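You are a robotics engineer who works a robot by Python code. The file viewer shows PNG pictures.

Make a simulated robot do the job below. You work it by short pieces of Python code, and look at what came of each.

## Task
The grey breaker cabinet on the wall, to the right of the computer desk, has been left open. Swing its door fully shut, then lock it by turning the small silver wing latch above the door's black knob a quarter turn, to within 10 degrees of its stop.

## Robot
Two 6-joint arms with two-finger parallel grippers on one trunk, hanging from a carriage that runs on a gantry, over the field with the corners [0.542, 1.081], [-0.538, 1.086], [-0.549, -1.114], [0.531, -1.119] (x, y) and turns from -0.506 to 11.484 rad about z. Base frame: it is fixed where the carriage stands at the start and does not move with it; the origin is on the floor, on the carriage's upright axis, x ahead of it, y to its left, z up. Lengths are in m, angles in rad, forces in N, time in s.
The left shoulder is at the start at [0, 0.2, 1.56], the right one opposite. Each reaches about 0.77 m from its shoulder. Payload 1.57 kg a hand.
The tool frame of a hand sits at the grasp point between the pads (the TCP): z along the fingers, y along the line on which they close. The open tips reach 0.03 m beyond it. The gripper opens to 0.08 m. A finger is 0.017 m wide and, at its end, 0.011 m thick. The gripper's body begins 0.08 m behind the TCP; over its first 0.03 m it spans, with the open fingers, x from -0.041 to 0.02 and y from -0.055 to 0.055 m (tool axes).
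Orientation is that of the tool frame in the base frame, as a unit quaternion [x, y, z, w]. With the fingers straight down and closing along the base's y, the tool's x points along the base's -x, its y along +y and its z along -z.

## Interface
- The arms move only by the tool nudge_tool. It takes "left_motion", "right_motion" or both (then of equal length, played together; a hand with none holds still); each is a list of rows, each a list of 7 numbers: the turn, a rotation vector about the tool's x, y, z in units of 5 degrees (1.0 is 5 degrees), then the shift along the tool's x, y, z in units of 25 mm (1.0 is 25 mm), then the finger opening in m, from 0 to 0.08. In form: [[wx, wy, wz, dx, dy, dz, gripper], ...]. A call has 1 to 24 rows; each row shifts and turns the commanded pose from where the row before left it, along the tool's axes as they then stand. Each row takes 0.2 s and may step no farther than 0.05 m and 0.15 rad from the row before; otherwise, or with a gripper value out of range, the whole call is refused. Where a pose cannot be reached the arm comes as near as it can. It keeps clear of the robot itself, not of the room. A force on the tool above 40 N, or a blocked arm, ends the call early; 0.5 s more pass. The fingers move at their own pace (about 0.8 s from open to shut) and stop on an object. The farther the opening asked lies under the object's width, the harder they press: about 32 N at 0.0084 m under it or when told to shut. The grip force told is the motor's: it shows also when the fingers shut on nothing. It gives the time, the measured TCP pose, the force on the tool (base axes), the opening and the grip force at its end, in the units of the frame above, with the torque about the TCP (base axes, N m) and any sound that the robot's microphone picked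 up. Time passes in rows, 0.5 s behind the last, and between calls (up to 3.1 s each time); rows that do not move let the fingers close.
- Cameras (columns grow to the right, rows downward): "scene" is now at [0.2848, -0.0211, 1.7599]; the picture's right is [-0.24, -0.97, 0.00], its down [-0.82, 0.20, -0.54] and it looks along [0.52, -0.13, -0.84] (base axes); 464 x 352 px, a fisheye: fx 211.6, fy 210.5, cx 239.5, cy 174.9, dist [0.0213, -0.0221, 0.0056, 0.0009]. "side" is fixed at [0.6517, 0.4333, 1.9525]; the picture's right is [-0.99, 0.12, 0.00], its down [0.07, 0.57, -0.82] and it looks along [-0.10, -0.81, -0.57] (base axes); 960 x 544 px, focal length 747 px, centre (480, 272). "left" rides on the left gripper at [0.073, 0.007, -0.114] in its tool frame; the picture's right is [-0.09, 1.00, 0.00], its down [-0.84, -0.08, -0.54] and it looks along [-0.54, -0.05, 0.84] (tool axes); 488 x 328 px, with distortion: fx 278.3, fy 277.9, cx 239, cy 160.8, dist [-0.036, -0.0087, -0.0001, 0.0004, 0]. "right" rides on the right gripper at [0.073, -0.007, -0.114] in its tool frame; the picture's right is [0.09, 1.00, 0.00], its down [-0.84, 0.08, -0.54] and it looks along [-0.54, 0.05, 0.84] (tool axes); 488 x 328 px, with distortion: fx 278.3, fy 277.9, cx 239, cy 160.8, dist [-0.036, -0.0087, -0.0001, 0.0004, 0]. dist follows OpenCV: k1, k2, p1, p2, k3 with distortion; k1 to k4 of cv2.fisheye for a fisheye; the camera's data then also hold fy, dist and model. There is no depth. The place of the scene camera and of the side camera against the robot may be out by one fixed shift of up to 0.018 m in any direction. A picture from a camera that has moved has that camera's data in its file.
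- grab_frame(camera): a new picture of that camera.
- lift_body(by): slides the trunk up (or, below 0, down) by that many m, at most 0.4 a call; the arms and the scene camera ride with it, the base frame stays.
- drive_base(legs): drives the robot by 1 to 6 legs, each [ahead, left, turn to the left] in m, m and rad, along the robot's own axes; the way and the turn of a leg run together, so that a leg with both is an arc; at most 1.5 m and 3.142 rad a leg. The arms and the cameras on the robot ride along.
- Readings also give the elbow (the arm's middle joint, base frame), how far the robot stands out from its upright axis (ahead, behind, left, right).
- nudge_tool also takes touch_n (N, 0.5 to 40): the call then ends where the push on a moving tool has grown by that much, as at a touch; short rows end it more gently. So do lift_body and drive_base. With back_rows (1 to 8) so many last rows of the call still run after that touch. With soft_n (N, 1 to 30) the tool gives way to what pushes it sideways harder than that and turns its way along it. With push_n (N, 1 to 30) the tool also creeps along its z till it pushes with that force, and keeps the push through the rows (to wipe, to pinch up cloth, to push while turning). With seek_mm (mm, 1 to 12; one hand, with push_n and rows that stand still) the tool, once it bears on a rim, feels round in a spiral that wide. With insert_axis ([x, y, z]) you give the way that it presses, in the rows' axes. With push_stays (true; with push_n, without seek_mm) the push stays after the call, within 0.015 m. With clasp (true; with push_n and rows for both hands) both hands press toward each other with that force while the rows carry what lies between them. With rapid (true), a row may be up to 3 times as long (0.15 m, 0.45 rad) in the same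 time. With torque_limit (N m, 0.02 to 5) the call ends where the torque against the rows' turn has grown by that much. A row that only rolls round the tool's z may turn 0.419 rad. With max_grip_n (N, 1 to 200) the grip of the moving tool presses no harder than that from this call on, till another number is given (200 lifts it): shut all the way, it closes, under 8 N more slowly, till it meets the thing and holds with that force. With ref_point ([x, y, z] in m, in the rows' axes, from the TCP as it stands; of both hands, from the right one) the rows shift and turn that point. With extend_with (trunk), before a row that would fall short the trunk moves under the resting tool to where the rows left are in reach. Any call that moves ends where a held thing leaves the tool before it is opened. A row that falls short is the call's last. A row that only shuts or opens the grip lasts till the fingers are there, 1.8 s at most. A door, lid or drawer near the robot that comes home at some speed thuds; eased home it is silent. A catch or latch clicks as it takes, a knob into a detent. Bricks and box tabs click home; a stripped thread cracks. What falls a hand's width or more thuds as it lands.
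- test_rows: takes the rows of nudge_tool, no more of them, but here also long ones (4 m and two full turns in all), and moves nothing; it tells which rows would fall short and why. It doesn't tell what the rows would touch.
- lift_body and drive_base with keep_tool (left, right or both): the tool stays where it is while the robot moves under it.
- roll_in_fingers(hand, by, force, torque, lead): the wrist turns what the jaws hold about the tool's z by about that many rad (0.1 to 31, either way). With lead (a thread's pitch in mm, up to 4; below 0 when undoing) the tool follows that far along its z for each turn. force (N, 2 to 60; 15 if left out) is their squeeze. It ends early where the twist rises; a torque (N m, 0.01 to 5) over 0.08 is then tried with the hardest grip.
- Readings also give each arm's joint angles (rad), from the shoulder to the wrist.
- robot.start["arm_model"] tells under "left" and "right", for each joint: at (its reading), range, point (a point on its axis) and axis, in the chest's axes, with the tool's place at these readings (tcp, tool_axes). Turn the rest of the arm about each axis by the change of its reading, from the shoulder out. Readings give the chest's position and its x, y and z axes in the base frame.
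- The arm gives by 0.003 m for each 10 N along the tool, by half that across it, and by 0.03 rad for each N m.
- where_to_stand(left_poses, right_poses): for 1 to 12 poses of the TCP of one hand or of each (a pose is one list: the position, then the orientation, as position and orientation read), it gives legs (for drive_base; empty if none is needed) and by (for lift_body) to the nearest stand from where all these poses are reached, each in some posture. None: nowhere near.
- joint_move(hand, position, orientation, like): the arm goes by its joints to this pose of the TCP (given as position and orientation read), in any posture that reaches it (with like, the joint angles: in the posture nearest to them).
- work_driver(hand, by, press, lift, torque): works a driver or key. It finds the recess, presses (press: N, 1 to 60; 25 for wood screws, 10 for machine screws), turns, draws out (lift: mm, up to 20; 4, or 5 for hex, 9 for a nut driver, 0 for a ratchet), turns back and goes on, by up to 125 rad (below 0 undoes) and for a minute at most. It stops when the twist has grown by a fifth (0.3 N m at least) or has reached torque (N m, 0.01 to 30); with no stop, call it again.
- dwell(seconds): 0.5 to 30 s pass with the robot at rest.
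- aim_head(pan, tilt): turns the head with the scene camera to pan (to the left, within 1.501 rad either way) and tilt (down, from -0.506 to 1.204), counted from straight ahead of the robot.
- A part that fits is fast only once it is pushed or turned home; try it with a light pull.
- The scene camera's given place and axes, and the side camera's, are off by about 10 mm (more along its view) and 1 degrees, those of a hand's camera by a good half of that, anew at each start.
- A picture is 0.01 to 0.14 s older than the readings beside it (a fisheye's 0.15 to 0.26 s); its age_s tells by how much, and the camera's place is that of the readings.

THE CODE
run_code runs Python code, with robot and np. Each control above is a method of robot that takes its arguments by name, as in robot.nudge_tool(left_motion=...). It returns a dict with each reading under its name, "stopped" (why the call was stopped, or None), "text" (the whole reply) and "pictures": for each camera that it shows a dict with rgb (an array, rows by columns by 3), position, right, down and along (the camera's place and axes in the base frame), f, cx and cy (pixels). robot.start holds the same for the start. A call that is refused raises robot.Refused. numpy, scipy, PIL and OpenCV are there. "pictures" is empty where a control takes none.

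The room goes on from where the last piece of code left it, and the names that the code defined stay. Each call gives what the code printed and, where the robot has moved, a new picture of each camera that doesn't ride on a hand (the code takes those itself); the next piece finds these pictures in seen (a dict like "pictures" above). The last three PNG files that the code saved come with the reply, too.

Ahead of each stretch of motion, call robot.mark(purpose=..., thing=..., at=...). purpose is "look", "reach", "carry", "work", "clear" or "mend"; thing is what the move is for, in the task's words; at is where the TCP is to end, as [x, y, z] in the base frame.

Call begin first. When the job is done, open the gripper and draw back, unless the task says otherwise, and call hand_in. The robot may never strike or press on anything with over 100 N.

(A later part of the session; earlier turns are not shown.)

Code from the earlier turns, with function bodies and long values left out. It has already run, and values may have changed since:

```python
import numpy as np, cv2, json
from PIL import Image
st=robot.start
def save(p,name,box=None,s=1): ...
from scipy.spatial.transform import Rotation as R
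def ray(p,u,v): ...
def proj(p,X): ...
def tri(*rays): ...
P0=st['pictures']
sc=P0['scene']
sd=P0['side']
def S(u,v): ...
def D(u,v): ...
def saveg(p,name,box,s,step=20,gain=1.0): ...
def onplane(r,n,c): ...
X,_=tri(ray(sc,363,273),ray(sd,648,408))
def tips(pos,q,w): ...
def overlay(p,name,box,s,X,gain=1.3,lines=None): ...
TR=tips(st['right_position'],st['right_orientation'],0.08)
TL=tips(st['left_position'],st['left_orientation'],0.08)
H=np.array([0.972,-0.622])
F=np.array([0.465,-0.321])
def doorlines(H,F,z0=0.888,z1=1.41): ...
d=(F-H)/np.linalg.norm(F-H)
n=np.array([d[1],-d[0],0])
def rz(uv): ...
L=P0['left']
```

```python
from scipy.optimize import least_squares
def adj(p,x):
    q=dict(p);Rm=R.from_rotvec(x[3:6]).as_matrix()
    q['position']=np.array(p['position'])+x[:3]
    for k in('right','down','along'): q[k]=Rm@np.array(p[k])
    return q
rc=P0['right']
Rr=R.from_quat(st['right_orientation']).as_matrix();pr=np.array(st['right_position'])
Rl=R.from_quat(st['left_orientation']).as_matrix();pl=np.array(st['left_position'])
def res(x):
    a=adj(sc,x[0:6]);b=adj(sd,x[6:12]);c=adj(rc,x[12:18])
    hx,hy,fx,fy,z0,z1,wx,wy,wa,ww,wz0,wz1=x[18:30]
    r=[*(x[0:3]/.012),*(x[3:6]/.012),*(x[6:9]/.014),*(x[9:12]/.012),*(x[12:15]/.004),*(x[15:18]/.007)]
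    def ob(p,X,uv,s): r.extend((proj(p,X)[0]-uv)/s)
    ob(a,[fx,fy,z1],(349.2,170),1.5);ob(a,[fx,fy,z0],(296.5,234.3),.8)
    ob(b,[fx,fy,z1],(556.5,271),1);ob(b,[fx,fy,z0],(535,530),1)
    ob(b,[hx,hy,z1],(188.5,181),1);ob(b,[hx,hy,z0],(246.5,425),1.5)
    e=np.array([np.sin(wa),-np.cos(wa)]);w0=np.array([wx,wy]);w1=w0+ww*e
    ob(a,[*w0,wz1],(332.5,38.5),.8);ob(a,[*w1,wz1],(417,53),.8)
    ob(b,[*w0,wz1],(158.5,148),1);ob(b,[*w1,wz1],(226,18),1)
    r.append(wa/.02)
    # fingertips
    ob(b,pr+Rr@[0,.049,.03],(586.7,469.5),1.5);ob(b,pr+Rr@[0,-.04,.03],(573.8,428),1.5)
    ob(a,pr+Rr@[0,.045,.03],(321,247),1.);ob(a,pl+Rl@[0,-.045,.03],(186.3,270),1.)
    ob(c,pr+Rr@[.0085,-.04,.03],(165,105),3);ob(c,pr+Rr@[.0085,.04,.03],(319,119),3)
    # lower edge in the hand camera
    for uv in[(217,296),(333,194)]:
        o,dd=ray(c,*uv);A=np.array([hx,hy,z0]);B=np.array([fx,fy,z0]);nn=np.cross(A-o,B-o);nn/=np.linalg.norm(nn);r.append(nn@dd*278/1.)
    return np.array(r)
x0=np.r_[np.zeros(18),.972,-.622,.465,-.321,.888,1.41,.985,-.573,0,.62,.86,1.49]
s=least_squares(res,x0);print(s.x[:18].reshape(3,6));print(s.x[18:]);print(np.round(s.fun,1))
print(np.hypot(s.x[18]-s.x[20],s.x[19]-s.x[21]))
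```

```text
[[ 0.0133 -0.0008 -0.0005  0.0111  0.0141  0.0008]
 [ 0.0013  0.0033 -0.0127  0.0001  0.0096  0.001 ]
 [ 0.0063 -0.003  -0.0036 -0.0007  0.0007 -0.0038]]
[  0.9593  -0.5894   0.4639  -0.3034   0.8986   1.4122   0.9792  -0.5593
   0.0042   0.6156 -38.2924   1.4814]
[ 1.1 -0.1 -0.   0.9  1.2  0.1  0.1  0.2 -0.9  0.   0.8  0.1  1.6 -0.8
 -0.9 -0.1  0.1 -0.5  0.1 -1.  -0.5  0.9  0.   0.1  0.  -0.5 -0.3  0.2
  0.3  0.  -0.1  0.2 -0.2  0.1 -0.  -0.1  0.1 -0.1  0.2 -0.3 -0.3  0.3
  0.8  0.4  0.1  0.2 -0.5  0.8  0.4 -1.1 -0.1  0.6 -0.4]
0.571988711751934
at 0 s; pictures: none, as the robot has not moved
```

```python
AM=st['arm_model']
IDX=[0,1,3,4,5,6]
def fk(side,q):
    m=AM[side];Rm=np.eye(3);t=np.zeros(3);pts=[]
    for i in range(7):
        p=np.array(m['point'][i]);a=np.array(m['axis'][i],float)
        pts.append(Rm@p+t)
        if i==2: continue
        a=a/np.linalg.norm(a);dq=q[i]-m['at'][i]
        K=np.array([[0,-a[2],a[1]],[a[2],0,-a[0]],[-a[1],a[0],0]]);Ri=np.eye(3)+np.sin(dq)*K+(1-np.cos(dq))*K@K
        t=Rm@(p-Ri@p)+t;Rm=Rm@Ri
    return Rm@np.array(m['tcp'])+t,Rm@np.array(m['tool_axes']).T,np.array(pts)
def Rz(a): return R.from_rotvec([0,0,a]).as_matrix()
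def ik(side,pos,Rt,q0,B=(0,0,0),cz=1.56):
    Rb=Rz(B[2]);pc=Rb.T@(np.array(pos)-[B[0],B[1],cz]);Rc=Rb.T@Rt
    rg=np.array(AM[side]['range'])[IDX]
    def f(x):
        q=np.zeros(7);q[IDX]=x;p,Rm,_=fk(side,q)
        return np.r_[p-pc,0.2*R.from_matrix(Rm@Rc.T).as_rotvec()]
    s=least_squares(f,np.clip(np.array(q0)[IDX],rg[:,0]+1e-4,rg[:,1]-1e-4),bounds=(rg[:,0],rg[:,1]),xtol=1e-6,ftol=1e-8)
    q=np.zeros(7);q[IDX]=s.x;p,Rm,pts=fk(side,q)
    return q,np.linalg.norm(s.fun),pts@Rb.T+[B[0],B[1],cz]
def ori(yaw,pitch,roll):
    # degrees; pitch down positive; roll 0: camera under the hand; roll +90: camera on the left
    y,p,r=np.radians([yaw,pitch,roll])
    z=np.array([np.cos(y)*np.cos(p),np.sin(y)*np.cos(p),-np.sin(p)]);yy=np.array([-np.sin(y),np.cos(y),0]);x=np.cross(yy,z)
    return np.stack([x,yy,z],1)@Rz(r)
print(ori(0,90,0),ori(0,0,90))
H=np.array([0.965,-0.60]);WD=0.578
def dd(th): t=np.radians(th);return np.array([-np.sin(t),-np.cos(t)])
def dn(th): t=np.radians(th);return np.array([-np.cos(t),np.sin(t)])
def dp(th,r,z,off=0): return np.r_[H+r*dd(th)+off*dn(th),z]
print(dp(120,WD,1.4))
def ddoor(X,th):
    X=np.atleast_2d(X);v=X[:,:2]-H;r=v@dd(th);o=v@dn(th)
    return np.sqrt((r-np.clip(r,0,WD))**2+o**2+(X[:,2]-np.clip(X[:,2],.89,1.42))**2)
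def dbox(X,lo,hi):
    X=np.atleast_2d(X);return np.linalg.norm(X-np.clip(X,lo,hi),axis=1)
def spheres(pts,pos,Rt):
    S_=[]
    for a,b,r in[(pts[1],pts[3],.055),(pts[3],pts[4],.052),(pts[4],pts[5],.042),(pts[5],pos-Rt[:,2]*.11,.04)]:
        for X in np.linspace(a,b,7): S_.append([*X,r])
    for l,r in[([-.01,.035,-.095],.033),([-.01,-.035,-.095],.033),([.08,-.007,-.125],.025)]: S_.append([*(pos+Rt@l),r])
    return np.array(S_)
def clear(pts,pos,Rt,th):
    s=spheres(pts,pos,Rt);X=s[:,:3]
    return (ddoor(X,th)-s[:,3]).min(),min((dbox(X,[-1,-1.4,0],[.225,-.535,1.8])-s[:,3]).min(),(dbox(X,[-.5,-.4,0],[.09,-.15,1.17])-s[:,3]).min()),(0.975-X[:,0]-s[:,3]).min()
qR=np.array(st['right_joint angles'])
def chk(tip,y,p,r,B,th,q0,lab=''):
    Rt=ori(y,p,r);pos=np.array(tip)-Rt[:,2]*.03
    q,e,pts=ik('right',pos,Rt,q0,B)
    print(lab,'th',th,'tip',np.round(tip,3),'e %.3f'%e,np.round(q[IDX],2),'clr',np.round(clear(pts,pos,Rt,th),3),'W',np.round(pts[5],2))
    return q
for roll in (0,90):
  q=np.array([0,.3,0,1.,0,.3,0])
  B=(0.43,0.0,0)
  for th,r,y,p in[(120,.33,-60,10),(100,.33,-70,10),(80,.33,-72,10),(60,.33,-68,10),(45,.33,-62,10),(38,.33,-60,10)]:
    q=chk(dp(th,r,1.35),y,p,roll,B,th,q)
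  print()
for roll in(-90,0,90,180):
  q=chk([.95,-1.11,1.155],0,0,roll,(0.43,-.75,0),0,np.array([0,.3,0,1.,0,.3,-np.radians(roll)]))
```

```text
[[-1.  0.  0.]
 [ 0.  1.  0.]
 [-0.  0. -1.]] [[ 0.  0.  1.]
 [ 1.  0.  0.]
 [-0.  1.  0.]]
[ 0.4644 -0.311   1.4   ]
 th 120 tip [ 0.679 -0.435  1.35 ] e 0.013 [ 0.11 -0.36  2.57  2.07  1.19 -2.35] clr [-0.003  0.227  0.293] W [ 0.56 -0.21  1.38]
 th 100 tip [ 0.64  -0.543  1.35 ] e 0.000 [ 0.71 -0.21  2.54  2.55  1.04 -2.72] clr [0.055 0.274 0.311] W [ 0.55 -0.31  1.39]
 th 80 tip [ 0.64  -0.657  1.35 ] e 0.000 [ 1.03  0.09  2.22  2.86  0.94 -2.93] clr [0.082 0.3   0.306] W [ 0.56 -0.42  1.39]
 th 60 tip [ 0.679 -0.765  1.35 ] e 0.016 [ 1.08  0.41  1.71  2.86  0.72 -2.91] clr [0.082 0.288 0.276] W [ 0.61 -0.52  1.39]
 th 45 tip [ 0.732 -0.833  1.35 ] e 0.025 [ 1.08  0.69  1.17  2.86  0.45 -2.89] clr [0.073 0.285 0.236] W [ 0.64 -0.6   1.38]
 th 38 tip [ 0.762 -0.86   1.35 ] e 0.022 [ 1.08  0.88  0.79  2.86  0.25 -2.88] clr [0.066 0.285 0.211] W [ 0.66 -0.63  1.38]

 th 120 tip [ 0.679 -0.435  1.35 ] e 0.013 [ 0.11 -0.36  2.57  2.07  1.19 -0.78] clr [0.017 0.227 0.278] W [ 0.56 -0.21  1.38]
 th 100 tip [ 0.64  -0.543  1.35 ] e 0.000 [ 0.71 -0.21  2.54  2.55  1.04 -1.15] clr [0.063 0.274 0.287] W [ 0.55 -0.31  1.39]
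 th 80 tip [ 0.64  -0.657  1.35 ] e 0.000 [ 1.03  0.09  2.22  2.86  0.94 -1.36] clr [0.081 0.3   0.281] W [ 0.56 -0.42  1.39]
 th 60 tip [ 0.679 -0.765  1.35 ] e 0.016 [ 1.08  0.41  1.71  2.86  0.72 -1.34] clr [0.084 0.288 0.254] W [ 0.61 -0.52  1.39]
 th 45 tip [ 0.732 -0.833  1.35 ] e 0.025 [ 1.08  0.69  1.17  2.86  0.45 -1.32] clr [0.082 0.285 0.22 ] W [ 0.64 -0.6   1.38]
 th 38 tip [ 0.762 -0.86   1.35 ] e 0.022 [ 1.08  0.88  0.79  2.86  0.25 -1.31] clr [0.079 0.285 0.196] W [ 0.66 -0.63  1.38]

 th 0 tip [ 0.95  -1.11   1.155] e 0.000 [ 0.54  0.24  0.95  2.12 -0.65  2.48] clr [0.107 0.15  0.117] W [ 0.7  -1.11  1.16]
 th 0 tip [ 0.95  -1.11   1.155] e 0.000 [ 0.54  0.24  0.95 -1.02  0.65  0.91] clr [0.107 0.15  0.117] W [ 0.7  -1.11  1.16]
 th 0 tip [ 0.95  -1.11   1.155] e 0.000 [ 0.54  0.24  0.95  2.12 -0.65 -0.66] clr [0.107 0.15  0.117] W [ 0.7  -1.11  1.15]
 th 0 tip [ 0.95  -1.11   1.155] e 0.000 [ 0.54  0.24  0.95 -1.02  0.65 -2.23] clr [0.107 0.15  0.117] W [ 0.7  -1.11  1.15]
at 0 s; pictures: none, as the robot has not moved
```

```python
m=AM['right'];P_=np.array(m['point']);at=np.array(m['at'])
sh=P_[1];u_=P_[3]-sh;f_=P_[5]-P_[3]
L1=np.linalg.norm(u_);L2=np.linalg.norm(f_)
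e1=np.arcsin(u_[2]/L1);e2=np.arcsin(f_[2]/L2)
ax5=-np.array(m['axis'][4]);print(L1,L2,e1,e2,np.arcsin(-m['axis'][4][2]),np.arcsin(m['axis'][4][2]))
e5=np.arcsin(m['axis'][4][2]) if m['axis'][4][2]<0 else -np.arcsin(m['axis'][4][2])
def Ry_up(a): return R.from_rotvec([0,-a,0]).as_matrix()
def aik(pos,Rt,B,cz=1.56,br=1):
    c,s=np.cos(B[2]),np.sin(B[2]);Rb=np.array([[c,-s,0],[s,c,0],[0,0,1.]])
    W=pos-Rt[:,2]*0.225;o=np.array([B[0],B[1],cz]);w=Rb.T@(W-o)-sh
    yaw=np.arctan2(w[1],w[0]);h=np.hypot(w[0],w[1]);D=np.linalg.norm(w);Dc=min(D,L1+L2-1e-6)
    el=np.arctan2(w[2],h);a=np.arccos(np.clip((L1**2+Dc**2-L2**2)/(2*L1*Dc),-1,1));b=np.arccos(np.clip((L2**2+Dc**2-L1**2)/(2*L2*Dc),-1,1))
    p1=el-a;p2=el+b
    q2=at[1]+p1-e1;q4=at[3]+(p2-e2)-(p1-e1)
    pf=e5+(p2-e2)
    cy,sy=np.cos(yaw),np.sin(yaw)
    fx=np.array([cy*np.cos(pf),sy*np.cos(pf),np.sin(pf)]);fy=np.array([-sy,cy,0]);fz=np.cross(fx,fy)
    Rc=Rb.T@Rt;z=Rc[:,2];zl=np.array([z@fx,z@fy,z@fz])
    q6=br*np.arccos(np.clip(zl[0],-1,1));q5=np.arctan2(-br*zl[1],br*zl[2])
    y5=np.cos(q5)*fy+np.sin(q5)*fz
    q7=np.arctan2(-Rc[:,0]@y5*-1,Rc[:,1]@y5)
    E=sh+L1*np.array([cy*np.cos(p1),sy*np.cos(p1),np.sin(p1)])
    pts=np.array([sh,sh,sh,E,E+(sh+w-E)*.3,sh+w,sh+w])@Rb.T+o
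    return np.array([-yaw,q2,0,q4,q5,q6,q7]),D,h,pts
Rt=ori(0,0,90);print(aik(np.array([.92,-1.11,1.155]),Rt,(0.43,-.75,0))[:3])
Rt=ori(0,0,0);print(aik(np.array([.92,-1.11,1.155]),Rt,(0.43,-.75,0))[:3])
q=np.array([.3,.2,0,1.2,.7,.9,-1.1]);p,Rm,_=fk('right',q);print(aik(p+[0,0,1.56],Rm,(0,0,0))[0])
```

```text
0.3047299460177815 0.23747534608880982 -0.6025330851961025 -0.7518870373151906 0.6107719296910358 -0.6107719296910358
(array([ 0.5443,  0.2384,  0.    ,  0.9508, -1.0192,  0.6535,  2.4822]), np.float64(0.509880535027569), np.float64(0.30976307074924225))
(array([ 0.5443,  0.2384,  0.    ,  0.9508, -1.0192,  0.6535,  0.9114]), np.float64(0.509880535027569), np.float64(0.30976307074924225))
[ 0.3     0.2001  0.      1.1998  0.7     0.9001 -1.1   ]
at 0 s; pictures: none, as the robot has not moved
```

```python
from scipy.optimize import minimize
def pose_at(th,r,z,yaw,pit,roll,off=0):
    Rt=ori(yaw,pit,roll);return dp(th,r,z,off)-Rt[:,2]*.03,Rt
def left_pts(B):
    X=np.array([[0,.2,1.56,.075],[.255,.2,1.39,.055],[.42,.2,1.2,.05],[.42,.2,1.08,.06],[.42,.2,1.0,.055],[0,0,1.56,.1],[0,-.2,1.56,.075],[-.02,-.2,1.66,.075],[-.02,.2,1.66,.075]])
    X[:,:3]=X[:,:3]@Rz(B[2]).T+[B[0],B[1],0];return X
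def viol(pos,Rt,B,th,verbose=False):
    q,D,h,pts=aik(pos,Rt,B);cd,cm,cw=clear(pts,pos,Rt,th)
    Lp=left_pts(B);lw=(0.965-Lp[:,0]-Lp[:,3]).min();lm=(dbox(Lp[:,:3],[-1,-1.4,0],[.225,-.535,1.8])-Lp[:,3]).min();ld=(ddoor(Lp[:5,:3],th)-Lp[:5,3]).min()
    v=[D-.532,.14-h,(abs(q[0])-1.75)*.2,(q[3]-2.45)*.2,(abs(q[4])-2.6)*.2,(q[5]-1.9)*.2,(.3-q[5])*.2,(-1.0-q[1])*.2,.04-cd,.07-cm,.04-cw,.05-lw,.07-lm,.06-ld]
    if verbose: print('th %.0f'%th,'tcp',np.round(pos,3),'q',np.round(q[IDX],2),'D %.3f h %.2f'%(D,h),'clr',np.round([cd,cm,cw,lw,lm,ld],3))
    return np.sum(np.maximum(v,0)**2)
ZP=1.19
def unpack(x):
    return x[0:3],x[3:6],x[6]*100,x[7:19].reshape(4,3)*[1,100,100]
def cost(x,verbose=False):
    B1,B2,t1,K=unpack(x);ths=np.array([120,(120+t1)/2,t1,0]);c=0
    def at_(th):
        k=[np.interp(-th,-ths,K[:,j]) for j in range(3)];return k
    for th in np.linspace(120,t1,5):
        r,y,p=at_(th);c+=viol(*pose_at(th,r,ZP,y,p,0),B1,th,verbose)+(max(abs(y+th)-52,0)*.003)**2
    r,y,p=at_(t1)
    for f in (.25,.5,.75): c+=viol(*pose_at(t1,r,ZP,y,p,0),B1+(B2-B1)*f,t1,verbose)
    for th in np.linspace(t1,0,4):
        r,y,p=at_(th);c+=viol(*pose_at(th,r,ZP,y,p,0),B2,th,verbose)+(max(abs(y+th)-52,0)*.003)**2
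    for xx in(.88,.945): c+=viol(np.array([xx,-1.125,1.15]),ori(0,0,-90),B2,0,verbose)
    reg=np.abs(np.diff(K[:,0])).sum()+.002*np.abs(np.diff(K[:,1:],axis=0)).sum()+.3*abs(B1[2])+.3*abs(B2[2]-B1[2])+np.hypot(*B1[:2])+np.hypot(*(B2-B1)[:2])+(0.5-K[3,0])+.002*abs(K[3,1])+.002*abs(K[3,2])
    if verbose: print(c,reg)
    return c*1e4+reg
x0=np.r_[.43,0,0,.44,-.7,0,.48,.33,-.7,.1,.3,-.7,.1,.3,-.5,.1,.4,-.1,.05]
bd=[(.2,.52),(-.3,.3),(-.6,.6),(.3,.52),(-1,-.4),(-.6,.6),(.2,.9)]+[(.2,.47),(-1.4,.4),(-.1,.4)]*4
import time;t=time.time()
s=minimize(cost,x0,method='SLSQP',bounds=bd,options=dict(maxiter=60));print(time.time()-t)
print(unpack(s.x));cost(s.x,True)
```

```text
5.4368672370910645
(array([ 0.3925, -0.0284,  0.0737]), array([ 0.4508, -0.7014,  0.0738]), np.float64(49.03677336918384), array([[  0.3273, -81.5607,  11.1143],
       [  0.3262, -52.0923,  11.3521],
       [  0.2708, -38.1862,  11.3704],
       [  0.3441,  -0.366 ,  11.0982]]))
th 120 tcp [ 0.677 -0.407  1.196] q [-0.09 -0.1   1.74  1.76  1.6  -1.64] D 0.401 h 0.24 clr [0.04  0.277 0.244 0.108 0.271 0.434]
th 102 tcp [ 0.634 -0.504  1.196] q [ 0.56 -0.37  1.97  1.91  0.72 -1.85] D 0.357 h 0.16 clr [0.045 0.211 0.312 0.108 0.271 0.589]
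th 85 tcp [ 0.622 -0.608  1.196] q [ 1.28 -0.16  1.81 -2.33  0.4   2.31] D 0.389 h 0.22 clr [0.05  0.239 0.348 0.108 0.271 0.754]
th 67 tcp [ 0.67  -0.697  1.196] q [ 1.31  0.21  1.38 -2.02  0.5   1.98] D 0.460 h 0.33 clr [0.066 0.228 0.312 0.108 0.271 0.759]
th 49 tcp [ 0.737 -0.759  1.196] q [ 1.27  0.65  0.64 -1.47  0.52  1.34] D 0.532 h 0.43 clr [0.079 0.228 0.255 0.108 0.271 0.759]
th 49 tcp [ 0.737 -0.759  1.196] q [ 1.09 -0.01  1.65 -2.24  0.44  2.22] D 0.417 h 0.27 clr [0.079 0.186 0.255 0.094 0.149 0.592]
th 49 tcp [ 0.737 -0.759  1.196] q [ 0.51 -0.43  2.01  2.32  0.31 -2.3 ] D 0.349 h 0.14 clr [0.079 0.071 0.255 0.079 0.116 0.426]
th 49 tcp [ 0.737 -0.759  1.196] q [-0.69 -0.37  1.98  1.78  1.44 -1.63] D 0.356 h 0.16 clr [0.079 0.114 0.255 0.065 0.111 0.262]
th 49 tcp [ 0.737 -0.759  1.196] q [-1.16  0.08  1.54  1.76  1.9  -1.56] D 0.435 h 0.29 clr [0.06  0.185 0.255 0.05  0.119 0.11 ]
th 33 tcp [ 0.779 -0.836  1.196] q [-0.88 -0.24  1.88  1.78  1.41 -1.67] D 0.376 h 0.20 clr [0.082 0.162 0.23  0.05  0.119 0.11 ]
th 16 tcp [ 0.846 -0.9    1.196] q [-0.22 -0.32  1.94  2.02  0.57 -1.98] D 0.364 h 0.17 clr [0.085 0.125 0.177 0.05  0.119 0.11 ]
th 0 tcp [ 0.936 -0.944  1.196] q [ 0.24 -0.06  1.7  -2.6   0.31  2.59] D 0.409 h 0.25 clr [0.088 0.185 0.098 0.05  0.119 0.11 ]
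th 0 tcp [ 0.88  -1.125  1.15 ] q [ 0.94  0.18  1.01 -1.27  0.93 -0.48] D 0.504 h 0.29 clr [0.147 0.185 0.157 0.05  0.119 0.11 ]
th 0 tcp [ 0.945 -1.125  1.15 ] q [ 0.8   0.41  0.64 -1.06  0.86 -0.71] D 0.532 h 0.34 clr [0.082 0.185 0.092 0.05  0.119 0.11 ]
1.9506854616495237e-07 1.5632162047940639
at 0 s; pictures: none, as the robot has not moved
```

```python
def viol(pos,Rt,B,th,verbose=False):
    q,D,h,pts=aik(pos,Rt,B);cd,cm,cw=clear(pts,pos,Rt,th)
    Lp=left_pts(B);lw=(0.965-Lp[:,0]-Lp[:,3]).min();lm=(dbox(Lp[:,:3],[-1,-1.4,0],[.225,-.535,1.8])-Lp[:,3]).min();ld=(ddoor(Lp[:5,:3],th)-Lp[:5,3]).min()
    v=[D-.532,.15-h,(abs(q[0])-1.75)*.2,(q[3]-2.45)*.2,(abs(q[4])-1.9)*.1,(q[5]-1.9)*.2,(.3-q[5])*.2,(-1.0-q[1])*.2,.045-cd,.07-cm,.04-cw,.05-lw,.07-lm,.06-ld]
    if verbose: print('th %.0f'%th,'tcp',np.round(pos,3),'q',np.round(q[IDX],2),'D %.3f h %.2f'%(D,h),'clr',np.round([cd,cm,cw,lw,lm,ld],3))
    return np.sum(np.maximum(v,0)**2)
def cost(x,verbose=False):
    B1,B2,t1,K=unpack(x);ZP=x[19];ths=np.array([120,(120+t1)/2,t1,0]);c=0
    def at_(th):
        k=[np.interp(-th,-ths,K[:,j]) for j in range(3)];return k
    for th in np.linspace(120,t1,7):
        r,y,p=at_(th);c+=viol(*pose_at(th,r,ZP,y,p,0),B1,th,verbose)+(max(abs(y+th)-52,0)*.003)**2
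    r,y,p=at_(t1)
    for f in np.linspace(0,1,8)[1:-1]: c+=viol(*pose_at(t1,r,ZP,y,p,0),B1+(B2-B1)*f,t1,verbose)
    for th in np.linspace(t1,0,6):
        r,y,p=at_(th);c+=viol(*pose_at(th,r,ZP,y,p,0),B2,th,verbose)+(max(abs(y+th)-52,0)*.003)**2
    for xx in(.88,.945): c+=viol(np.array([xx,-1.125,1.15]),ori(0,0,-90),B2,0,verbose)
    reg=np.abs(np.diff(K[:,0])).sum()+.002*np.abs(np.diff(K[:,1:],axis=0)).sum()+.3*abs(B1[2])+.3*abs(B2[2]-B1[2])+np.hypot(*B1[:2])+np.hypot(*(B2-B1)[:2])+(0.5-K[3,0])+.002*abs(K[3,1])+.002*abs(K[3,2])
    if verbose: print(c,reg)
    return c*1e4+reg
x0=np.r_[.40,-.03,0,.44,-.7,0,.52,.33,-.8,0,.3,-.6,0,.28,-.4,0,.35,0,0,1.16]
bd=[(.2,.52),(-.3,.3),(-.6,.6),(.3,.52),(-1,-.4),(-.6,.6),(.2,.9)]+[(.2,.47),(-1.4,.4),(-.3,.3)]*4+[(1.10,1.2)]
s=minimize(cost,x0,method='SLSQP',bounds=bd,options=dict(maxiter=100))
print(unpack(s.x),s.x[19]);cost(s.x,True)
```

```text
(array([ 0.4057, -0.031 ,  0.0373]), array([ 0.4311, -0.7107,  0.0324]), np.float64(55.343795323056796), array([[  0.3341, -79.5753,  -0.6696],
       [  0.303 , -58.4228,  -0.9405],
       [  0.2706, -47.7028,   0.0797],
       [  0.3509,  -2.6201,  -0.2953]])) 1.1630886808028835
th 120 tcp [ 0.67  -0.403  1.163] q [-0.18 -0.1   1.4   1.57  1.61 -1.3 ] D 0.457 h 0.22 clr [0.038 0.283 0.255 0.087 0.272 0.429]
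th 109 tcp [ 0.65  -0.465  1.163] q [ 0.15 -0.26  1.54  1.43  1.17 -1.25] D 0.435 h 0.17 clr [0.046 0.237 0.287 0.087 0.272 0.521]
th 98 tcp [ 0.643 -0.527  1.163] q [ 0.63 -0.28  1.55  1.11  0.62 -1.03] D 0.433 h 0.16 clr [0.053 0.24  0.307 0.087 0.272 0.623]
th 88 tcp [ 0.647 -0.587  1.163] q [ 1.   -0.16  1.45  0.21  0.3  -0.2 ] D 0.449 h 0.20 clr [0.059 0.271 0.315 0.087 0.272 0.729]
th 77 tcp [ 0.663 -0.642  1.163] q [ 1.12  0.02  1.26 -0.41  0.32  0.4 ] D 0.475 h 0.26 clr [0.07  0.266 0.305 0.087 0.272 0.738]
th 66 tcp [ 0.689 -0.691  1.163] q [ 1.16  0.24  0.98 -0.6   0.42  0.56] D 0.508 h 0.31 clr [0.079 0.25  0.285 0.087 0.272 0.738]
th 55 tcp [ 0.722 -0.732  1.163] q [ 1.17  0.64  0.25 -0.46  0.73  0.35] D 0.542 h 0.37 clr [0.086 0.245 0.258 0.087 0.272 0.738]
th 55 tcp [ 0.722 -0.732  1.163] q [ 1.03  0.11  1.17 -0.52  0.33  0.5 ] D 0.487 h 0.28 clr [0.086 0.219 0.258 0.083 0.193 0.642]
th 55 tcp [ 0.722 -0.732  1.163] q [ 0.79 -0.15  1.47  0.31  0.27 -0.3 ] D 0.447 h 0.21 clr [0.086 0.166 0.258 0.079 0.131 0.546]
th 55 tcp [ 0.722 -0.732  1.163] q [ 0.32 -0.32  1.6   1.14  0.61 -1.06] D 0.425 h 0.15 clr [0.086 0.087 0.258 0.076 0.104 0.451]
th 55 tcp [ 0.722 -0.732  1.163] q [-0.32 -0.32  1.6   1.46  1.21 -1.26] D 0.425 h 0.15 clr [0.086 0.088 0.258 0.072 0.107 0.356]
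th 55 tcp [ 0.722 -0.732  1.163] q [-0.79 -0.15  1.47  1.59  1.65 -1.31] D 0.447 h 0.21 clr [0.086 0.142 0.258 0.068 0.1   0.264]
th 55 tcp [ 0.722 -0.732  1.163] q [-1.03  0.11  1.17  1.67  1.88 -1.26] D 0.487 h 0.28 clr [0.086 0.154 0.258 0.064 0.102 0.176]
th 55 tcp [ 0.722 -0.732  1.163] q [-1.17  0.64  0.25  1.88  1.93 -0.84] D 0.542 h 0.37 clr [0.051 0.158 0.258 0.061 0.106 0.093]
th 44 tcp [ 0.741 -0.786  1.163] q [-1.09  0.15  1.11  1.64  1.78 -1.26] D 0.494 h 0.29 clr [0.088 0.158 0.253 0.061 0.106 0.098]
th 33 tcp [ 0.773 -0.838  1.163] q [-0.89 -0.07  1.38  1.53  1.44 -1.31] D 0.459 h 0.23 clr [0.09  0.158 0.234 0.061 0.106 0.098]
th 22 tcp [ 0.817 -0.885  1.163] q [-0.52 -0.17  1.48  1.37  0.94 -1.24] D 0.444 h 0.20 clr [0.091 0.141 0.202 0.061 0.106 0.098]
th 11 tcp [ 0.871 -0.923  1.163] q [-0.12 -0.12  1.43  0.96  0.44 -0.91] D 0.453 h 0.22 clr [0.092 0.155 0.157 0.061 0.106 0.098]
th 0 tcp [ 0.935 -0.95   1.163] q [ 0.14  0.08  1.2  -0.21  0.3   0.2 ] D 0.484 h 0.27 clr [0.09  0.158 0.1   0.061 0.106 0.098]
th 0 tcp [ 0.88  -1.125  1.15 ] q [ 0.81  0.23  0.93 -1.19  0.86 -0.55] D 0.511 h 0.31 clr [0.147 0.158 0.157 0.061 0.106 0.098]
th 0 tcp [ 0.945 -1.125  1.15 ] q [ 0.68  0.6   0.25 -0.86  0.93 -0.96] D 0.542 h 0.35 clr [0.082 0.158 0.092 0.061 0.106 0.098]
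0.0004354778799178156 1.5556932013524267
at 0 s; pictures: none, as the robot has not moved
```

```python
sA=least_squares(res,x0_ba if 'x0_ba' in globals() else np.r_[np.zeros(18),.972,-.622,.465,-.321,.888,1.41,.985,-.573,0,.62,.86,1.49]).x
scA=adj(sc,sA[:6]);sdA=adj(sd,sA[6:12])
for k,a,b in[('top far',(373,326),(789,402)),('top near',(330,348),(845,489)),('bottom far',(355,323),(766,466)),('strip',(365,344),(829,421)),('stripe',(363,273),(648,408)),('grey box',(349,283),(659,460)),('knob',(306.5,209),(520.5,446)),('keeper',(387.7,88.7),(235.5,162))]:
    print(k,*tri(ray(scA,*a),ray(sdA,*b)))
Hh=sA[18:20];Ff=sA[20:22];d=(Ff-Hh)/np.linalg.norm(Ff-Hh);n=np.array([d[1],-d[0],0]);print(np.degrees(np.arctan2(-d[0],-d[1])))
def rz(uv,off=0):
    X=onplane(ray(sdA,*uv),n,n[:2]@Hh+off);return round((X[:2]-Hh)@d,3),round(X[2],3)
for k,uv in dict(slotTL=(226,253),slotBL=(232,279),slotTR=(486,326),slotBR=(485,352),lowTL=(306,388),lowBR=(430,452),lowTR=(430,427),latch=(503,409),knob=(523,441)).items(): print(k,rz(uv))
```

```text
top far [-0.0244 -0.4616  0.979 ] [0.0022, 0.0022]
top near [-0.0244 -0.2679  0.9776] [0.0034, 0.0034]
bottom far [-0.0405 -0.4859  0.7761] [0.0021, 0.0021]
strip [-0.0806 -0.4123  0.9731] [0.0015, 0.0015]
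stripe [ 0.2011 -0.535   0.9112] [0.003, 0.003]
grey box [ 0.1696 -0.5153  0.7858] [0.0003, 0.0003]
knob [ 0.4984 -0.3007  1.1068] [0.0023, 0.0023]
keeper [ 0.9996 -1.0871  1.1979] [0.0003, 0.0003]
120.0030594698254
slotTL (np.float64(0.042), np.float64(1.296))
slotBL (np.float64(0.043), np.float64(1.247))
slotTR (np.float64(0.479), np.float64(1.295))
slotBR (np.float64(0.478), np.float64(1.247))
lowTL (np.float64(0.153), np.float64(1.053))
lowBR (np.float64(0.385), np.float64(0.999))
lowTR (np.float64(0.387), np.float64(1.058))
latch (np.float64(0.509), np.float64(1.148))
knob (np.float64(0.542), np.float64(1.095))
at 0 s; pictures: none, as the robot has not moved
```

```python
H=np.array([0.962,-0.595]);WD=0.575
def clear(pts,pos,Rt,th):
    s=spheres(pts,pos,Rt);X=s[:,:3]
    return (ddoor(X,th)-s[:,3]).min(),min((dbox(X,[-1,-1.4,0],[.225,-.52,1.8])-s[:,3]).min(),(dbox(X,[-.5,-.5,0],[0.0,-.24,1.03])-s[:,3]).min()),(0.975-X[:,0]-s[:,3]).min()
def mkrows(p0,R0,poses,grips):
    rows=[];p=np.array(p0,float);Rm=np.array(R0)
    if np.isscalar(grips): grips=[grips]*len(poses)
    for (p1,R1),g in zip(poses,grips):
        w=R.from_matrix(Rm.T@R1).as_rotvec();t=Rm.T@(p1-p)
        rows.append([*(w/np.radians(5)),*(t/.025),float(g)]);p=np.array(p1);Rm=R1
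    return [[float(v) for v in r] for r in rows]
def steps(rows):
    a=np.array(rows);return np.linalg.norm(a[:,:3],axis=1).max()*np.radians(5),np.linalg.norm(a[:,3:6],axis=1).max()*.025
def orth(M): return R.from_matrix(M).as_matrix()
B0=(0,0,0);B1=(0.40,-0.02,0);ZP=1.17
Rh=ori(-55,0,0);ph=np.array([.335,-.215,ZP])-Rh[:,2]*.03
qh,D,h,pts=aik(ph,Rh,B0);print(qh,D,h)
q0=np.array(st['right_joint angles'])
def bez(c,t): return (1-t)**3*q0+3*(1-t)**2*t*c[0]+3*(1-t)*t*t*c[1]+t**3*qh
def path(x,n=25):
    c=np.zeros((2,7));c[:,IDX]=x.reshape(2,6);out=[]
    for t in np.linspace(0,1,n):
        q=bez(c,t);p,Rm,pts=fk('right',q);out.append((q,p+[0,0,1.56],orth(Rm),pts+[0,0,1.56]))
    return out
def c1(x):
    o=path(x,17);c=0
    T=np.array([p+Rm[:,2]*.03 for q,p,Rm,_ in o]);c+=16*np.sum(np.diff(T,axis=0)**2)*3
    c+=16*.03*sum(np.sum(R.from_matrix(a[2].T@b[2]).as_rotvec()**2) for a,b in zip(o,o[1:]))
    c+=16*.02*sum(np.sum((a[0]-b[0])**2) for a,b in zip(o,o[1:]))
    for (q,p,Rm,pts),t in zip(o,T):
        cd,cm,_=clear(pts,p,Rm,120)
        c+=300*(max(.06-cd,0)**2+max(.07-cm,0)**2+max(.09-ddoor(t,120)[0],0)**2+max(.17-np.hypot(pts[5][0],pts[5][1]+.2),0)**2)+30*max(-.96-q[5],0)**2+30*max(.1-q[3],0)**2
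    return c
x=np.r_[(q0+(qh-q0)/3)[IDX],(q0+(qh-q0)*2/3)[IDX]]
s1=minimize(c1,x,method='BFGS',options=dict(maxiter=40))
camL=np.array([0.073,-0.007,-0.114]);camA=R.from_quat(st['right_orientation']).as_matrix().T@np.stack([rc['right'],rc['down'],rc['along']],1)
def handcam(p,Rm):
    c=dict(rc);c['position']=p+Rm@camL;A=Rm@camA;c['right'],c['down'],c['along']=A.T;return c
for q,p,Rm,pts in path(s1.x):
    c=handcam(p,Rm);Lx=dp(120,.509,1.148,-.015)
    print(np.round(q[IDX],2),np.round(p+Rm[:,2]*.03,3),np.round(clear(pts,p,Rm,120)[:2],3),'cam',np.round(c['position'],2),'behind %.2f'%-((c['position'][:2]-H)@dn(120)),np.round(proj(c,Lx)[0]))
```

```text
[-0.7978  0.0559  0.      1.2698  1.6167  1.7521 -1.3215] 0.474508172420221 0.2702924447585948
[ 0.51  0.86  0.1   0.   -0.96 -0.51] [ 0.371 -0.405  0.97 ] [0.071 0.101] cam [ 0.3  -0.41  1.11] behind 0.17 [308. 518.]
[ 0.56  0.73  0.25  0.12 -0.86 -0.58] [ 0.381 -0.41   0.946] [0.081 0.093] cam [ 0.29 -0.42  1.08] behind 0.18 [323. 516.]
[ 0.59  0.61  0.38  0.23 -0.76 -0.65] [ 0.389 -0.412  0.931] [0.087 0.092] cam [ 0.28 -0.41  1.05] behind 0.18 [333. 542.]
[ 0.6   0.5   0.5   0.33 -0.66 -0.7 ] [ 0.396 -0.411  0.923] [0.091 0.095] cam [ 0.27 -0.4   1.03] behind 0.18 [332. 547.]
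[ 0.6   0.4   0.6   0.43 -0.55 -0.76] [ 0.402 -0.409  0.922] [0.092 0.099] cam [ 0.27 -0.39  1.01] behind 0.17 [321. 526.]
[ 0.59  0.31  0.7   0.52 -0.44 -0.8 ] [ 0.406 -0.404  0.926] [0.093 0.112] cam [ 0.26 -0.38  1.  ] behind 0.16 [306. 491.]
[ 0.56  0.23  0.77  0.61 -0.33 -0.84] [ 0.407 -0.398  0.933] [0.095 0.115] cam [ 0.26 -0.37  0.99] behind 0.15 [292. 452.]
[ 0.52  0.16  0.84  0.69 -0.21 -0.87] [ 0.407 -0.391  0.942] [0.098 0.121] cam [ 0.26 -0.35  0.98] behind 0.14 [281. 413.]
[ 0.46  0.1   0.9   0.77 -0.1  -0.9 ] [ 0.405 -0.383  0.952] [0.102 0.129] cam [ 0.25 -0.34  0.98] behind 0.13 [272. 378.]
[ 0.4   0.04  0.95  0.84  0.02 -0.93] [ 0.401 -0.375  0.964] [0.108 0.128] cam [ 0.25 -0.32  0.98] behind 0.12 [266. 345.]
[ 0.33 -0.01  0.99  0.91  0.14 -0.95] [ 0.397 -0.367  0.976] [0.115 0.121] cam [ 0.25 -0.31  0.98] behind 0.11 [263. 316.]
[ 0.26 -0.05  1.02  0.98  0.26 -0.97] [ 0.392 -0.359  0.988] [0.123 0.117] cam [ 0.24 -0.3   0.98] behind 0.10 [261. 290.]
[ 0.17 -0.08  1.04  1.04  0.38 -0.99] [ 0.386 -0.351  1.   ] [0.131 0.115] cam [ 0.24 -0.28  0.99] behind 0.09 [260. 266.]
[ 0.09 -0.1   1.07  1.1   0.5  -1.01] [ 0.381 -0.343  1.013] [0.139 0.114] cam [ 0.24 -0.27  0.99] behind 0.08 [261. 244.]
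[-0.   -0.12  1.08  1.16  0.62 -1.03] [ 0.377 -0.335  1.026] [0.147 0.113] cam [ 0.24 -0.26  1.  ] behind 0.07 [262. 223.]
[-0.09 -0.13  1.1   1.21  0.75 -1.04] [ 0.372 -0.327  1.04 ] [0.155 0.114] cam [ 0.24 -0.25  1.  ] behind 0.07 [264. 202.]
[-0.19 -0.13  1.11  1.26  0.86 -1.06] [ 0.369 -0.318  1.054] [0.162 0.115] cam [ 0.24 -0.24  1.01] behind 0.06 [266. 182.]
[-0.28 -0.13  1.12  1.31  0.98 -1.08] [ 0.366 -0.308  1.068] [0.169 0.117] cam [ 0.24 -0.23  1.01] behind 0.04 [268. 162.]
[-0.37 -0.12  1.14  1.36  1.1  -1.11] [ 0.363 -0.297  1.083] [0.176 0.12 ] cam [ 0.24 -0.21  1.02] behind 0.03 [270. 141.]
[-0.46 -0.1   1.15  1.4   1.22 -1.13] [ 0.36  -0.286  1.099] [0.185 0.124] cam [ 0.24 -0.2   1.03] behind 0.02 [273. 121.]
[-0.54 -0.08  1.17  1.45  1.33 -1.16] [ 0.357 -0.273  1.114] [0.194 0.131] cam [ 0.24 -0.18  1.04] behind 0.00 [276. 101.]
[-0.61 -0.06  1.18  1.49  1.44 -1.19] [ 0.353 -0.259  1.129] [0.205 0.139] cam [ 0.24 -0.16  1.05] behind -0.01 [280.  82.]
[-0.68 -0.02  1.21  1.53  1.55 -1.23] [ 0.348 -0.245  1.143] [0.216 0.15 ] cam [ 0.25 -0.14  1.07] behind -0.03 [285.  64.]
[-0.75  0.01  1.24  1.57  1.65 -1.27] [ 0.342 -0.23   1.157] [0.229 0.163] cam [ 0.25 -0.12  1.08] behind -0.05 [290.  50.]
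[-0.8   0.06  1.27  1.62  1.75 -1.32] [ 0.335 -0.215  1.17 ] [0.242 0.179] cam [ 0.25 -0.1   1.1 ] behind -0.07 [297.  40.]
at 0 s; pictures: none, as the robot has not moved
```

```python
o=path(s1.x,23)
pR=np.array(st['right_position']);RR=R.from_quat(st['right_orientation']).as_matrix()
dp0=pR-o[0][1]
posesA=[(p+dp0*(1-i/22),Rm) for i,(q,p,Rm,_) in enumerate(o)][1:]
rowsA=mkrows(pR,RR,posesA,0.08);print(steps(rowsA))
r=robot.test_rows(right_motion=rowsA);print(r['text'])
```

```text
(np.float64(0.1676936108162026), np.float64(0.02740817438045562))
right hand would fall short: row 4, 5, 6, 7, 8, 9, 10, 11, 12, 13, 14, 15, 16, 17, 18, 19, 20, 21, 22 (row 4: joint 3 at its end (1 is at the shoulder); short by 0.006 m and 0.14 rad; another posture of the arm reaches the last pose; with extend_with the robot looks for a place from which the rows are in reach)
at 0 s; pictures: scene, side
```

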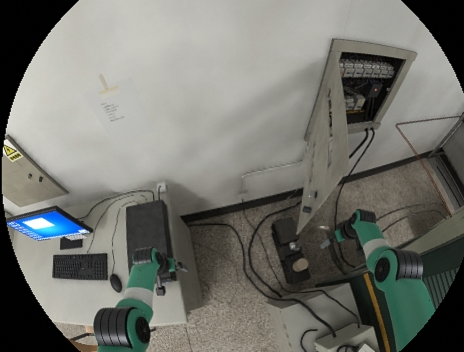

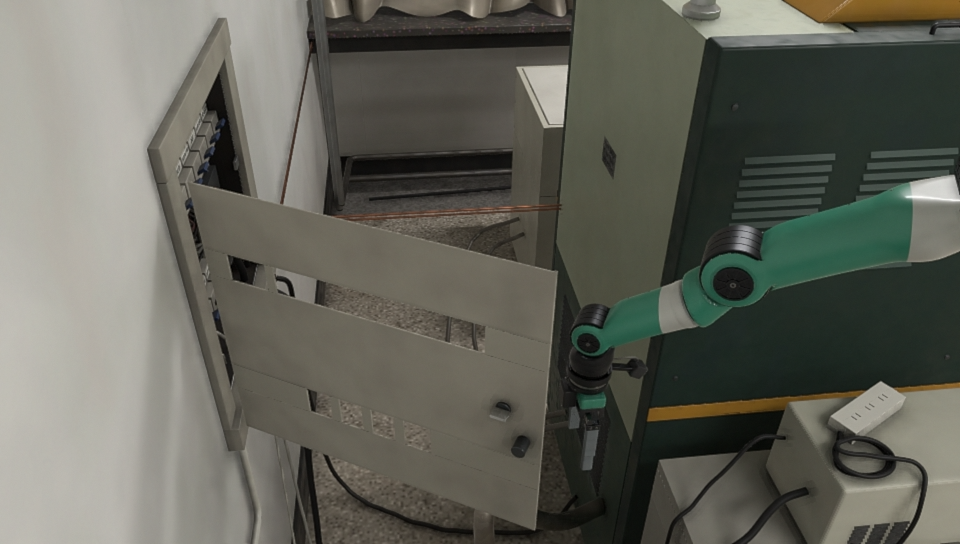

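```python
o=path(s1.x,25)
for k in (12,13,14):
    qk=o[k][0];print('k',k,np.round(qk,2))
    for t in np.linspace(0,1,9):
        q=q0+(qk-q0)*t;p,Rm,pts=fk('right',q);p=p+[0,0,1.56];pts=pts+[0,0,1.56]
        T=tips(p,R.from_matrix(Rm).as_quat(),.08)
        print('  ',np.round(p,3),np.round(clear(pts,p,Rm,120)[:2],3),'tips %.3f'%ddoor(T,120).min())
```

```text
k 12 [ 0.17 -0.08  0.    1.04  1.04  0.38 -0.99]
   [ 0.371 -0.405  1.   ] [0.071 0.101] tips 0.096
   [ 0.404 -0.379  0.977] [0.045 0.128] tips 0.051
   [ 0.429 -0.356  0.963] [0.03  0.152] tips 0.017
   [ 0.444 -0.337  0.959] [0.029 0.172] tips 0.010
   [ 0.45  -0.325  0.962] [0.039 0.185] tips 0.020
   [ 0.444 -0.319  0.971] [0.055 0.18 ] tips 0.024
   [ 0.427 -0.32   0.983] [0.076 0.152] tips 0.019
   [ 0.4   -0.326  0.997] [0.101 0.13 ] tips 0.023
   [ 0.362 -0.337  1.011] [0.131 0.115] tips 0.051
k 13 [ 0.09 -0.1   0.    1.07  1.1   0.5  -1.01]
   [ 0.371 -0.405  1.   ] [0.071 0.101] tips 0.096
   [ 0.409 -0.375  0.977] [0.041 0.132] tips 0.045
   [ 0.437 -0.348  0.965] [0.024 0.161] tips 0.008
   [ 0.454 -0.327  0.963] [0.026 0.182] tips 0.020
   [ 0.459 -0.312  0.968] [0.04  0.199] tips 0.031
   [ 0.452 -0.306  0.979] [0.054 0.177] tips 0.032
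   [ 0.432 -0.307  0.993] [0.081 0.15 ] tips 0.032
   [ 0.4   -0.315  1.008] [0.108 0.127] tips 0.028
   [ 0.357 -0.328  1.022] [0.139 0.114] tips 0.055
k 14 [-0.   -0.12  0.    1.08  1.16  0.62 -1.03]
   [ 0.371 -0.405  1.   ] [0.071 0.101] tips 0.096
   [ 0.414 -0.371  0.977] [0.036 0.137] tips 0.039
   [ 0.445 -0.34   0.967] [0.019 0.17 ] tips 0.008
   [ 0.464 -0.315  0.967] [0.025 0.193] tips 0.030
   [ 0.469 -0.299  0.976] [0.029 0.208] tips 0.014
   [ 0.459 -0.292  0.989] [0.049 0.176] tips 0.016
   [ 0.436 -0.293  1.005] [0.081 0.148] tips 0.033
   [ 0.4   -0.303  1.02 ] [0.115 0.127] tips 0.035
   [ 0.352 -0.319  1.034] [0.147 0.113] tips 0.060
at 0 s; pictures: none, as the robot has not moved
```

```python
def fing(p,Rm,w): return np.array([p+Rm@[0,s*(w/2+.006),z] for s in(1,-1) for z in(.03,0,-.04)])
def cw_(x,verbose=False):
    qk=np.zeros(7);qk[IDX]=x;c=0
    for t in np.linspace(0,1,11):
        q=q0+(qk-q0)*t;p,Rm,pts=fk('right',q);p=p+[0,0,1.56];pts=pts+[0,0,1.56]
        cd,cm,_=clear(pts,p,Rm,120);cf=ddoor(fing(p,Rm,.08),120).min()-.01
        c+=1000*(max(.06-cd,0)**2+max(.07-cm,0)**2+max(.06-cf,0)**2+max(.955-p[2],0)**2)
        if verbose: print(np.round(q[IDX],2),np.round(p,3),np.round([cd,cm,cf],3))
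    cam=handcam(p,orth(Rm));uv=proj(cam,dp(120,.509,1.148,-.015))[0];beh=-((cam['position'][:2]-H)@dn(120))
    c+=1e-3*max(uv[1]-245,0)**2+1e-3*max(abs(uv[0]-245)-45,0)**2+1000*max(.09-beh,0)**2+10*max(.3-qk[5],0)**2
    c+=.1*np.sum((qk-q0)**2)+.1*np.sum((qk-qh)**2)+3*np.sum((p-[.33,-.31,1.07])**2)
    if verbose: print(uv,beh,c)
    return c
s2=minimize(cw_,o[12][0][IDX],method='BFGS');cw_(s2.x,True)
```

```text
[ 0.51  0.86  0.1   0.   -0.96 -0.51] [ 0.371 -0.405  1.   ] [0.071 0.101 0.096]
[ 0.5   0.78  0.17  0.02 -0.8  -0.56] [ 0.388 -0.406  0.98 ] [0.066 0.104 0.081]
[ 0.49  0.69  0.23  0.05 -0.64 -0.61] [ 0.402 -0.406  0.966] [0.063 0.106 0.07 ]
[ 0.48  0.61  0.3   0.07 -0.47 -0.66] [ 0.413 -0.407  0.957] [0.061 0.108 0.063]
[ 0.47  0.53  0.37  0.1  -0.31 -0.71] [ 0.421 -0.407  0.955] [0.062 0.109 0.06 ]
[ 0.46  0.45  0.43  0.12 -0.15 -0.76] [ 0.423 -0.407  0.958] [0.066 0.109 0.059]
[ 0.46  0.37  0.5   0.15  0.01 -0.81] [ 0.421 -0.406  0.967] [0.073 0.109 0.061]
[ 0.45  0.28  0.56  0.17  0.18 -0.86] [ 0.414 -0.406  0.98 ] [0.084 0.108 0.065]
[ 0.44  0.2   0.63  0.2   0.34 -0.91] [ 0.401 -0.404  0.997] [0.098 0.108 0.071]
[ 0.43  0.12  0.7   0.22  0.5  -0.97] [ 0.383 -0.402  1.018] [0.115 0.109 0.08 ]
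[ 0.42  0.04  0.76  0.25  0.66 -1.02] [ 0.36  -0.399  1.042] [0.136 0.112 0.093]
[219.5026 245.2404] 0.18360455050491772 0.927038809739438
at 0 s; pictures: none, as the robot has not moved
```

```python
qk=np.zeros(7);qk[IDX]=s2.x
pk,Rk,_=fk('right',qk);pk=pk+[0,0,1.56];Rk=orth(Rk)
robot.mark(purpose="reach",thing="cabinet door",at=[float(v) for v in ph])
r=robot.joint_move(hand="right",position=[float(v) for v in pk],orientation=[float(v) for v in R.from_matrix(Rk).as_quat()],like=[float(v) for v in qk])
print(r['text'])
g=robot.grab_frame(camera="right");pA=g['pictures']['right']
save(pA,'a.png',None,2)
```

```text
time: 2.6
left_position: [0.4207, 0.2, 0.9987]
left_orientation: [0.0, 1.0, 0.0, -0.002]
left_ft_force: [-0.5, -0.2, 0.6]
left_wrist_torque: [0.0, 0.0, 0.02]
left_width: 0.08
left_gripper_force: 0.1
left_joint angles: [0.0, 0.881, 0.0, 0.04, 0.0, -0.923, 0.0]
left_elbow: [0.2559, 0.2003, 1.3941]
right_position: [0.3596, -0.3981, 1.0431]
right_orientation: [-0.098, 0.743, -0.429, 0.503]
right_ft_force: [-0.6, -0.9, -0.4]
right_wrist_torque: [0.01, -0.03, 0.02]
right_width: 0.0801
right_gripper_force: 0.1
right_joint angles: [0.426, 0.033, 0.0, 0.77, 0.241, 0.654, -1.011]
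right_elbow: [0.0388, -0.2189, 1.258]
trunk travel left (down, up): [-0.559, 0.077]
robot x, y, heading: [0.0004, 0.0016, 0.005]
stands out: [0.463, 0.094, 0.263, 0.45]
chest position: [-0.0003, -0.0009, 1.5596]
chest axes: [[1.0, 0.0, 0.0], [0.0, 1.0, 0.0], [0.0, 0.0, 1.0]]
head pan, tilt: [-0.244, 1.002]
at 3 s; pictures: scene, side, a.png
```

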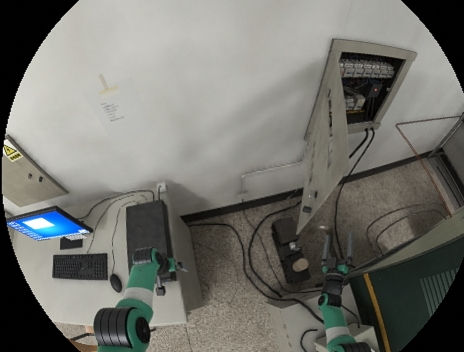

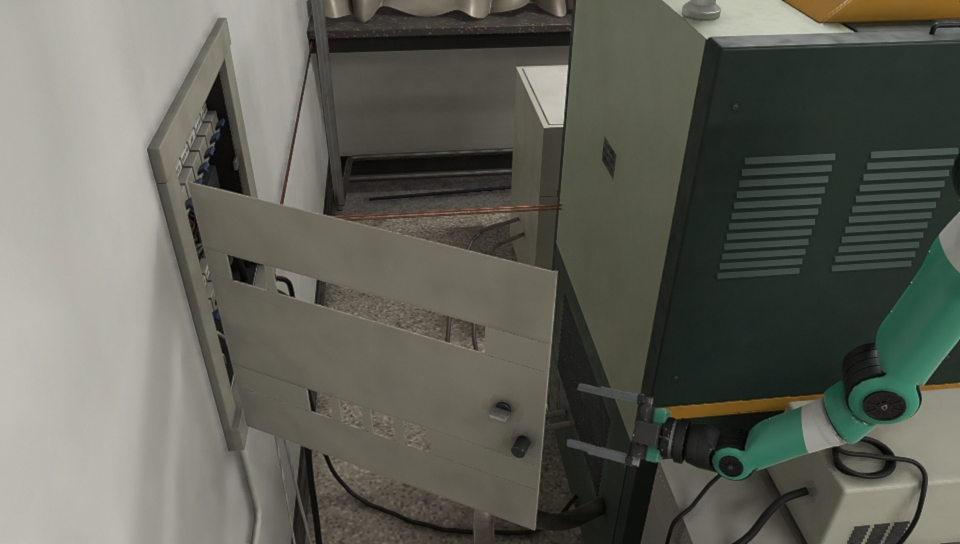

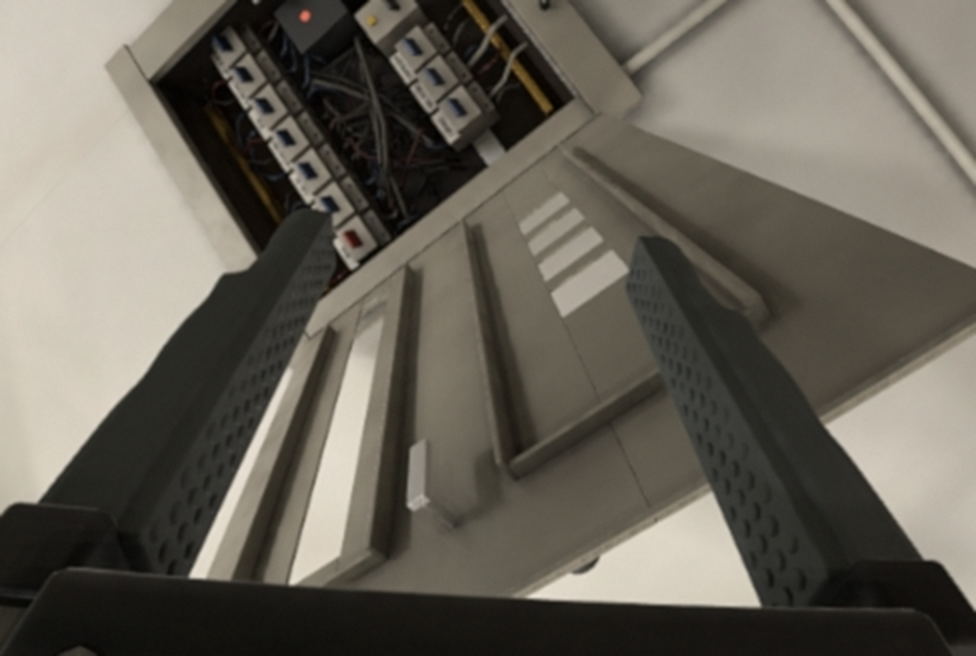

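```python
saveg(pA,'a.png',(170,190,310,310),8,10,1.6)
hcx=sA[12:18]
pAc=dict(pA);Rnow=R.from_quat(r['right_orientation']).as_matrix()
# mount correction of the hand camera, in tool axes
dl=Rr.T@hcx[:3];dw=Rr.T@hcx[3:];print(dl,dw)
pAc=adj(pA,np.r_[Rnow@dl,Rnow@dw])
def rzo(uv,off,p=pAc):
    X=onplane(ray(p,*uv),n,n[:2]@Hh+off);return round((X[:2]-Hh)@d,3),round(X[2],3)
print('shaft foot',rzo((226,262),-.003))
for off in(-.02,-.03,-.04): print(off,[rzo(uv,off) for uv in[(209,251),(208,222)]])
print('slot',rzo((145,291),0),rzo((172,273),0),'low slot',rzo((281,158),0),rzo((314,134),0))
L=[(np.r_[Hh,.899],np.r_[Ff,.899]),(np.r_[Hh,.899],np.r_[Hh,1.412]),(np.r_[Ff,.899],np.r_[Ff,1.412])]
overlay(pAc,'b.png',(0,0,488,328),2,[np.r_[Hh+d*.509,1.148],[0.9996,-1.0871,1.1979]],lines=L)
```

```text
[-0.0063 -0.003   0.0036] [0.0007 0.0006 0.0038]
shaft foot (np.float64(0.517), np.float64(1.153))
-0.02 [(np.float64(0.508), np.float64(1.162)), (np.float64(0.456), np.float64(1.166))]
-0.03 [(np.float64(0.521), np.float64(1.154)), (np.float64(0.473), np.float64(1.157))]
-0.04 [(np.float64(0.535), np.float64(1.145)), (np.float64(0.49), np.float64(1.147))]
slot (np.float64(0.479), np.float64(1.289)) (np.float64(0.477), np.float64(1.241)) low slot (np.float64(0.39), np.float64(1.053)) (np.float64(0.387), np.float64(0.998))
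at 3 s; pictures: a.png, b.png
```

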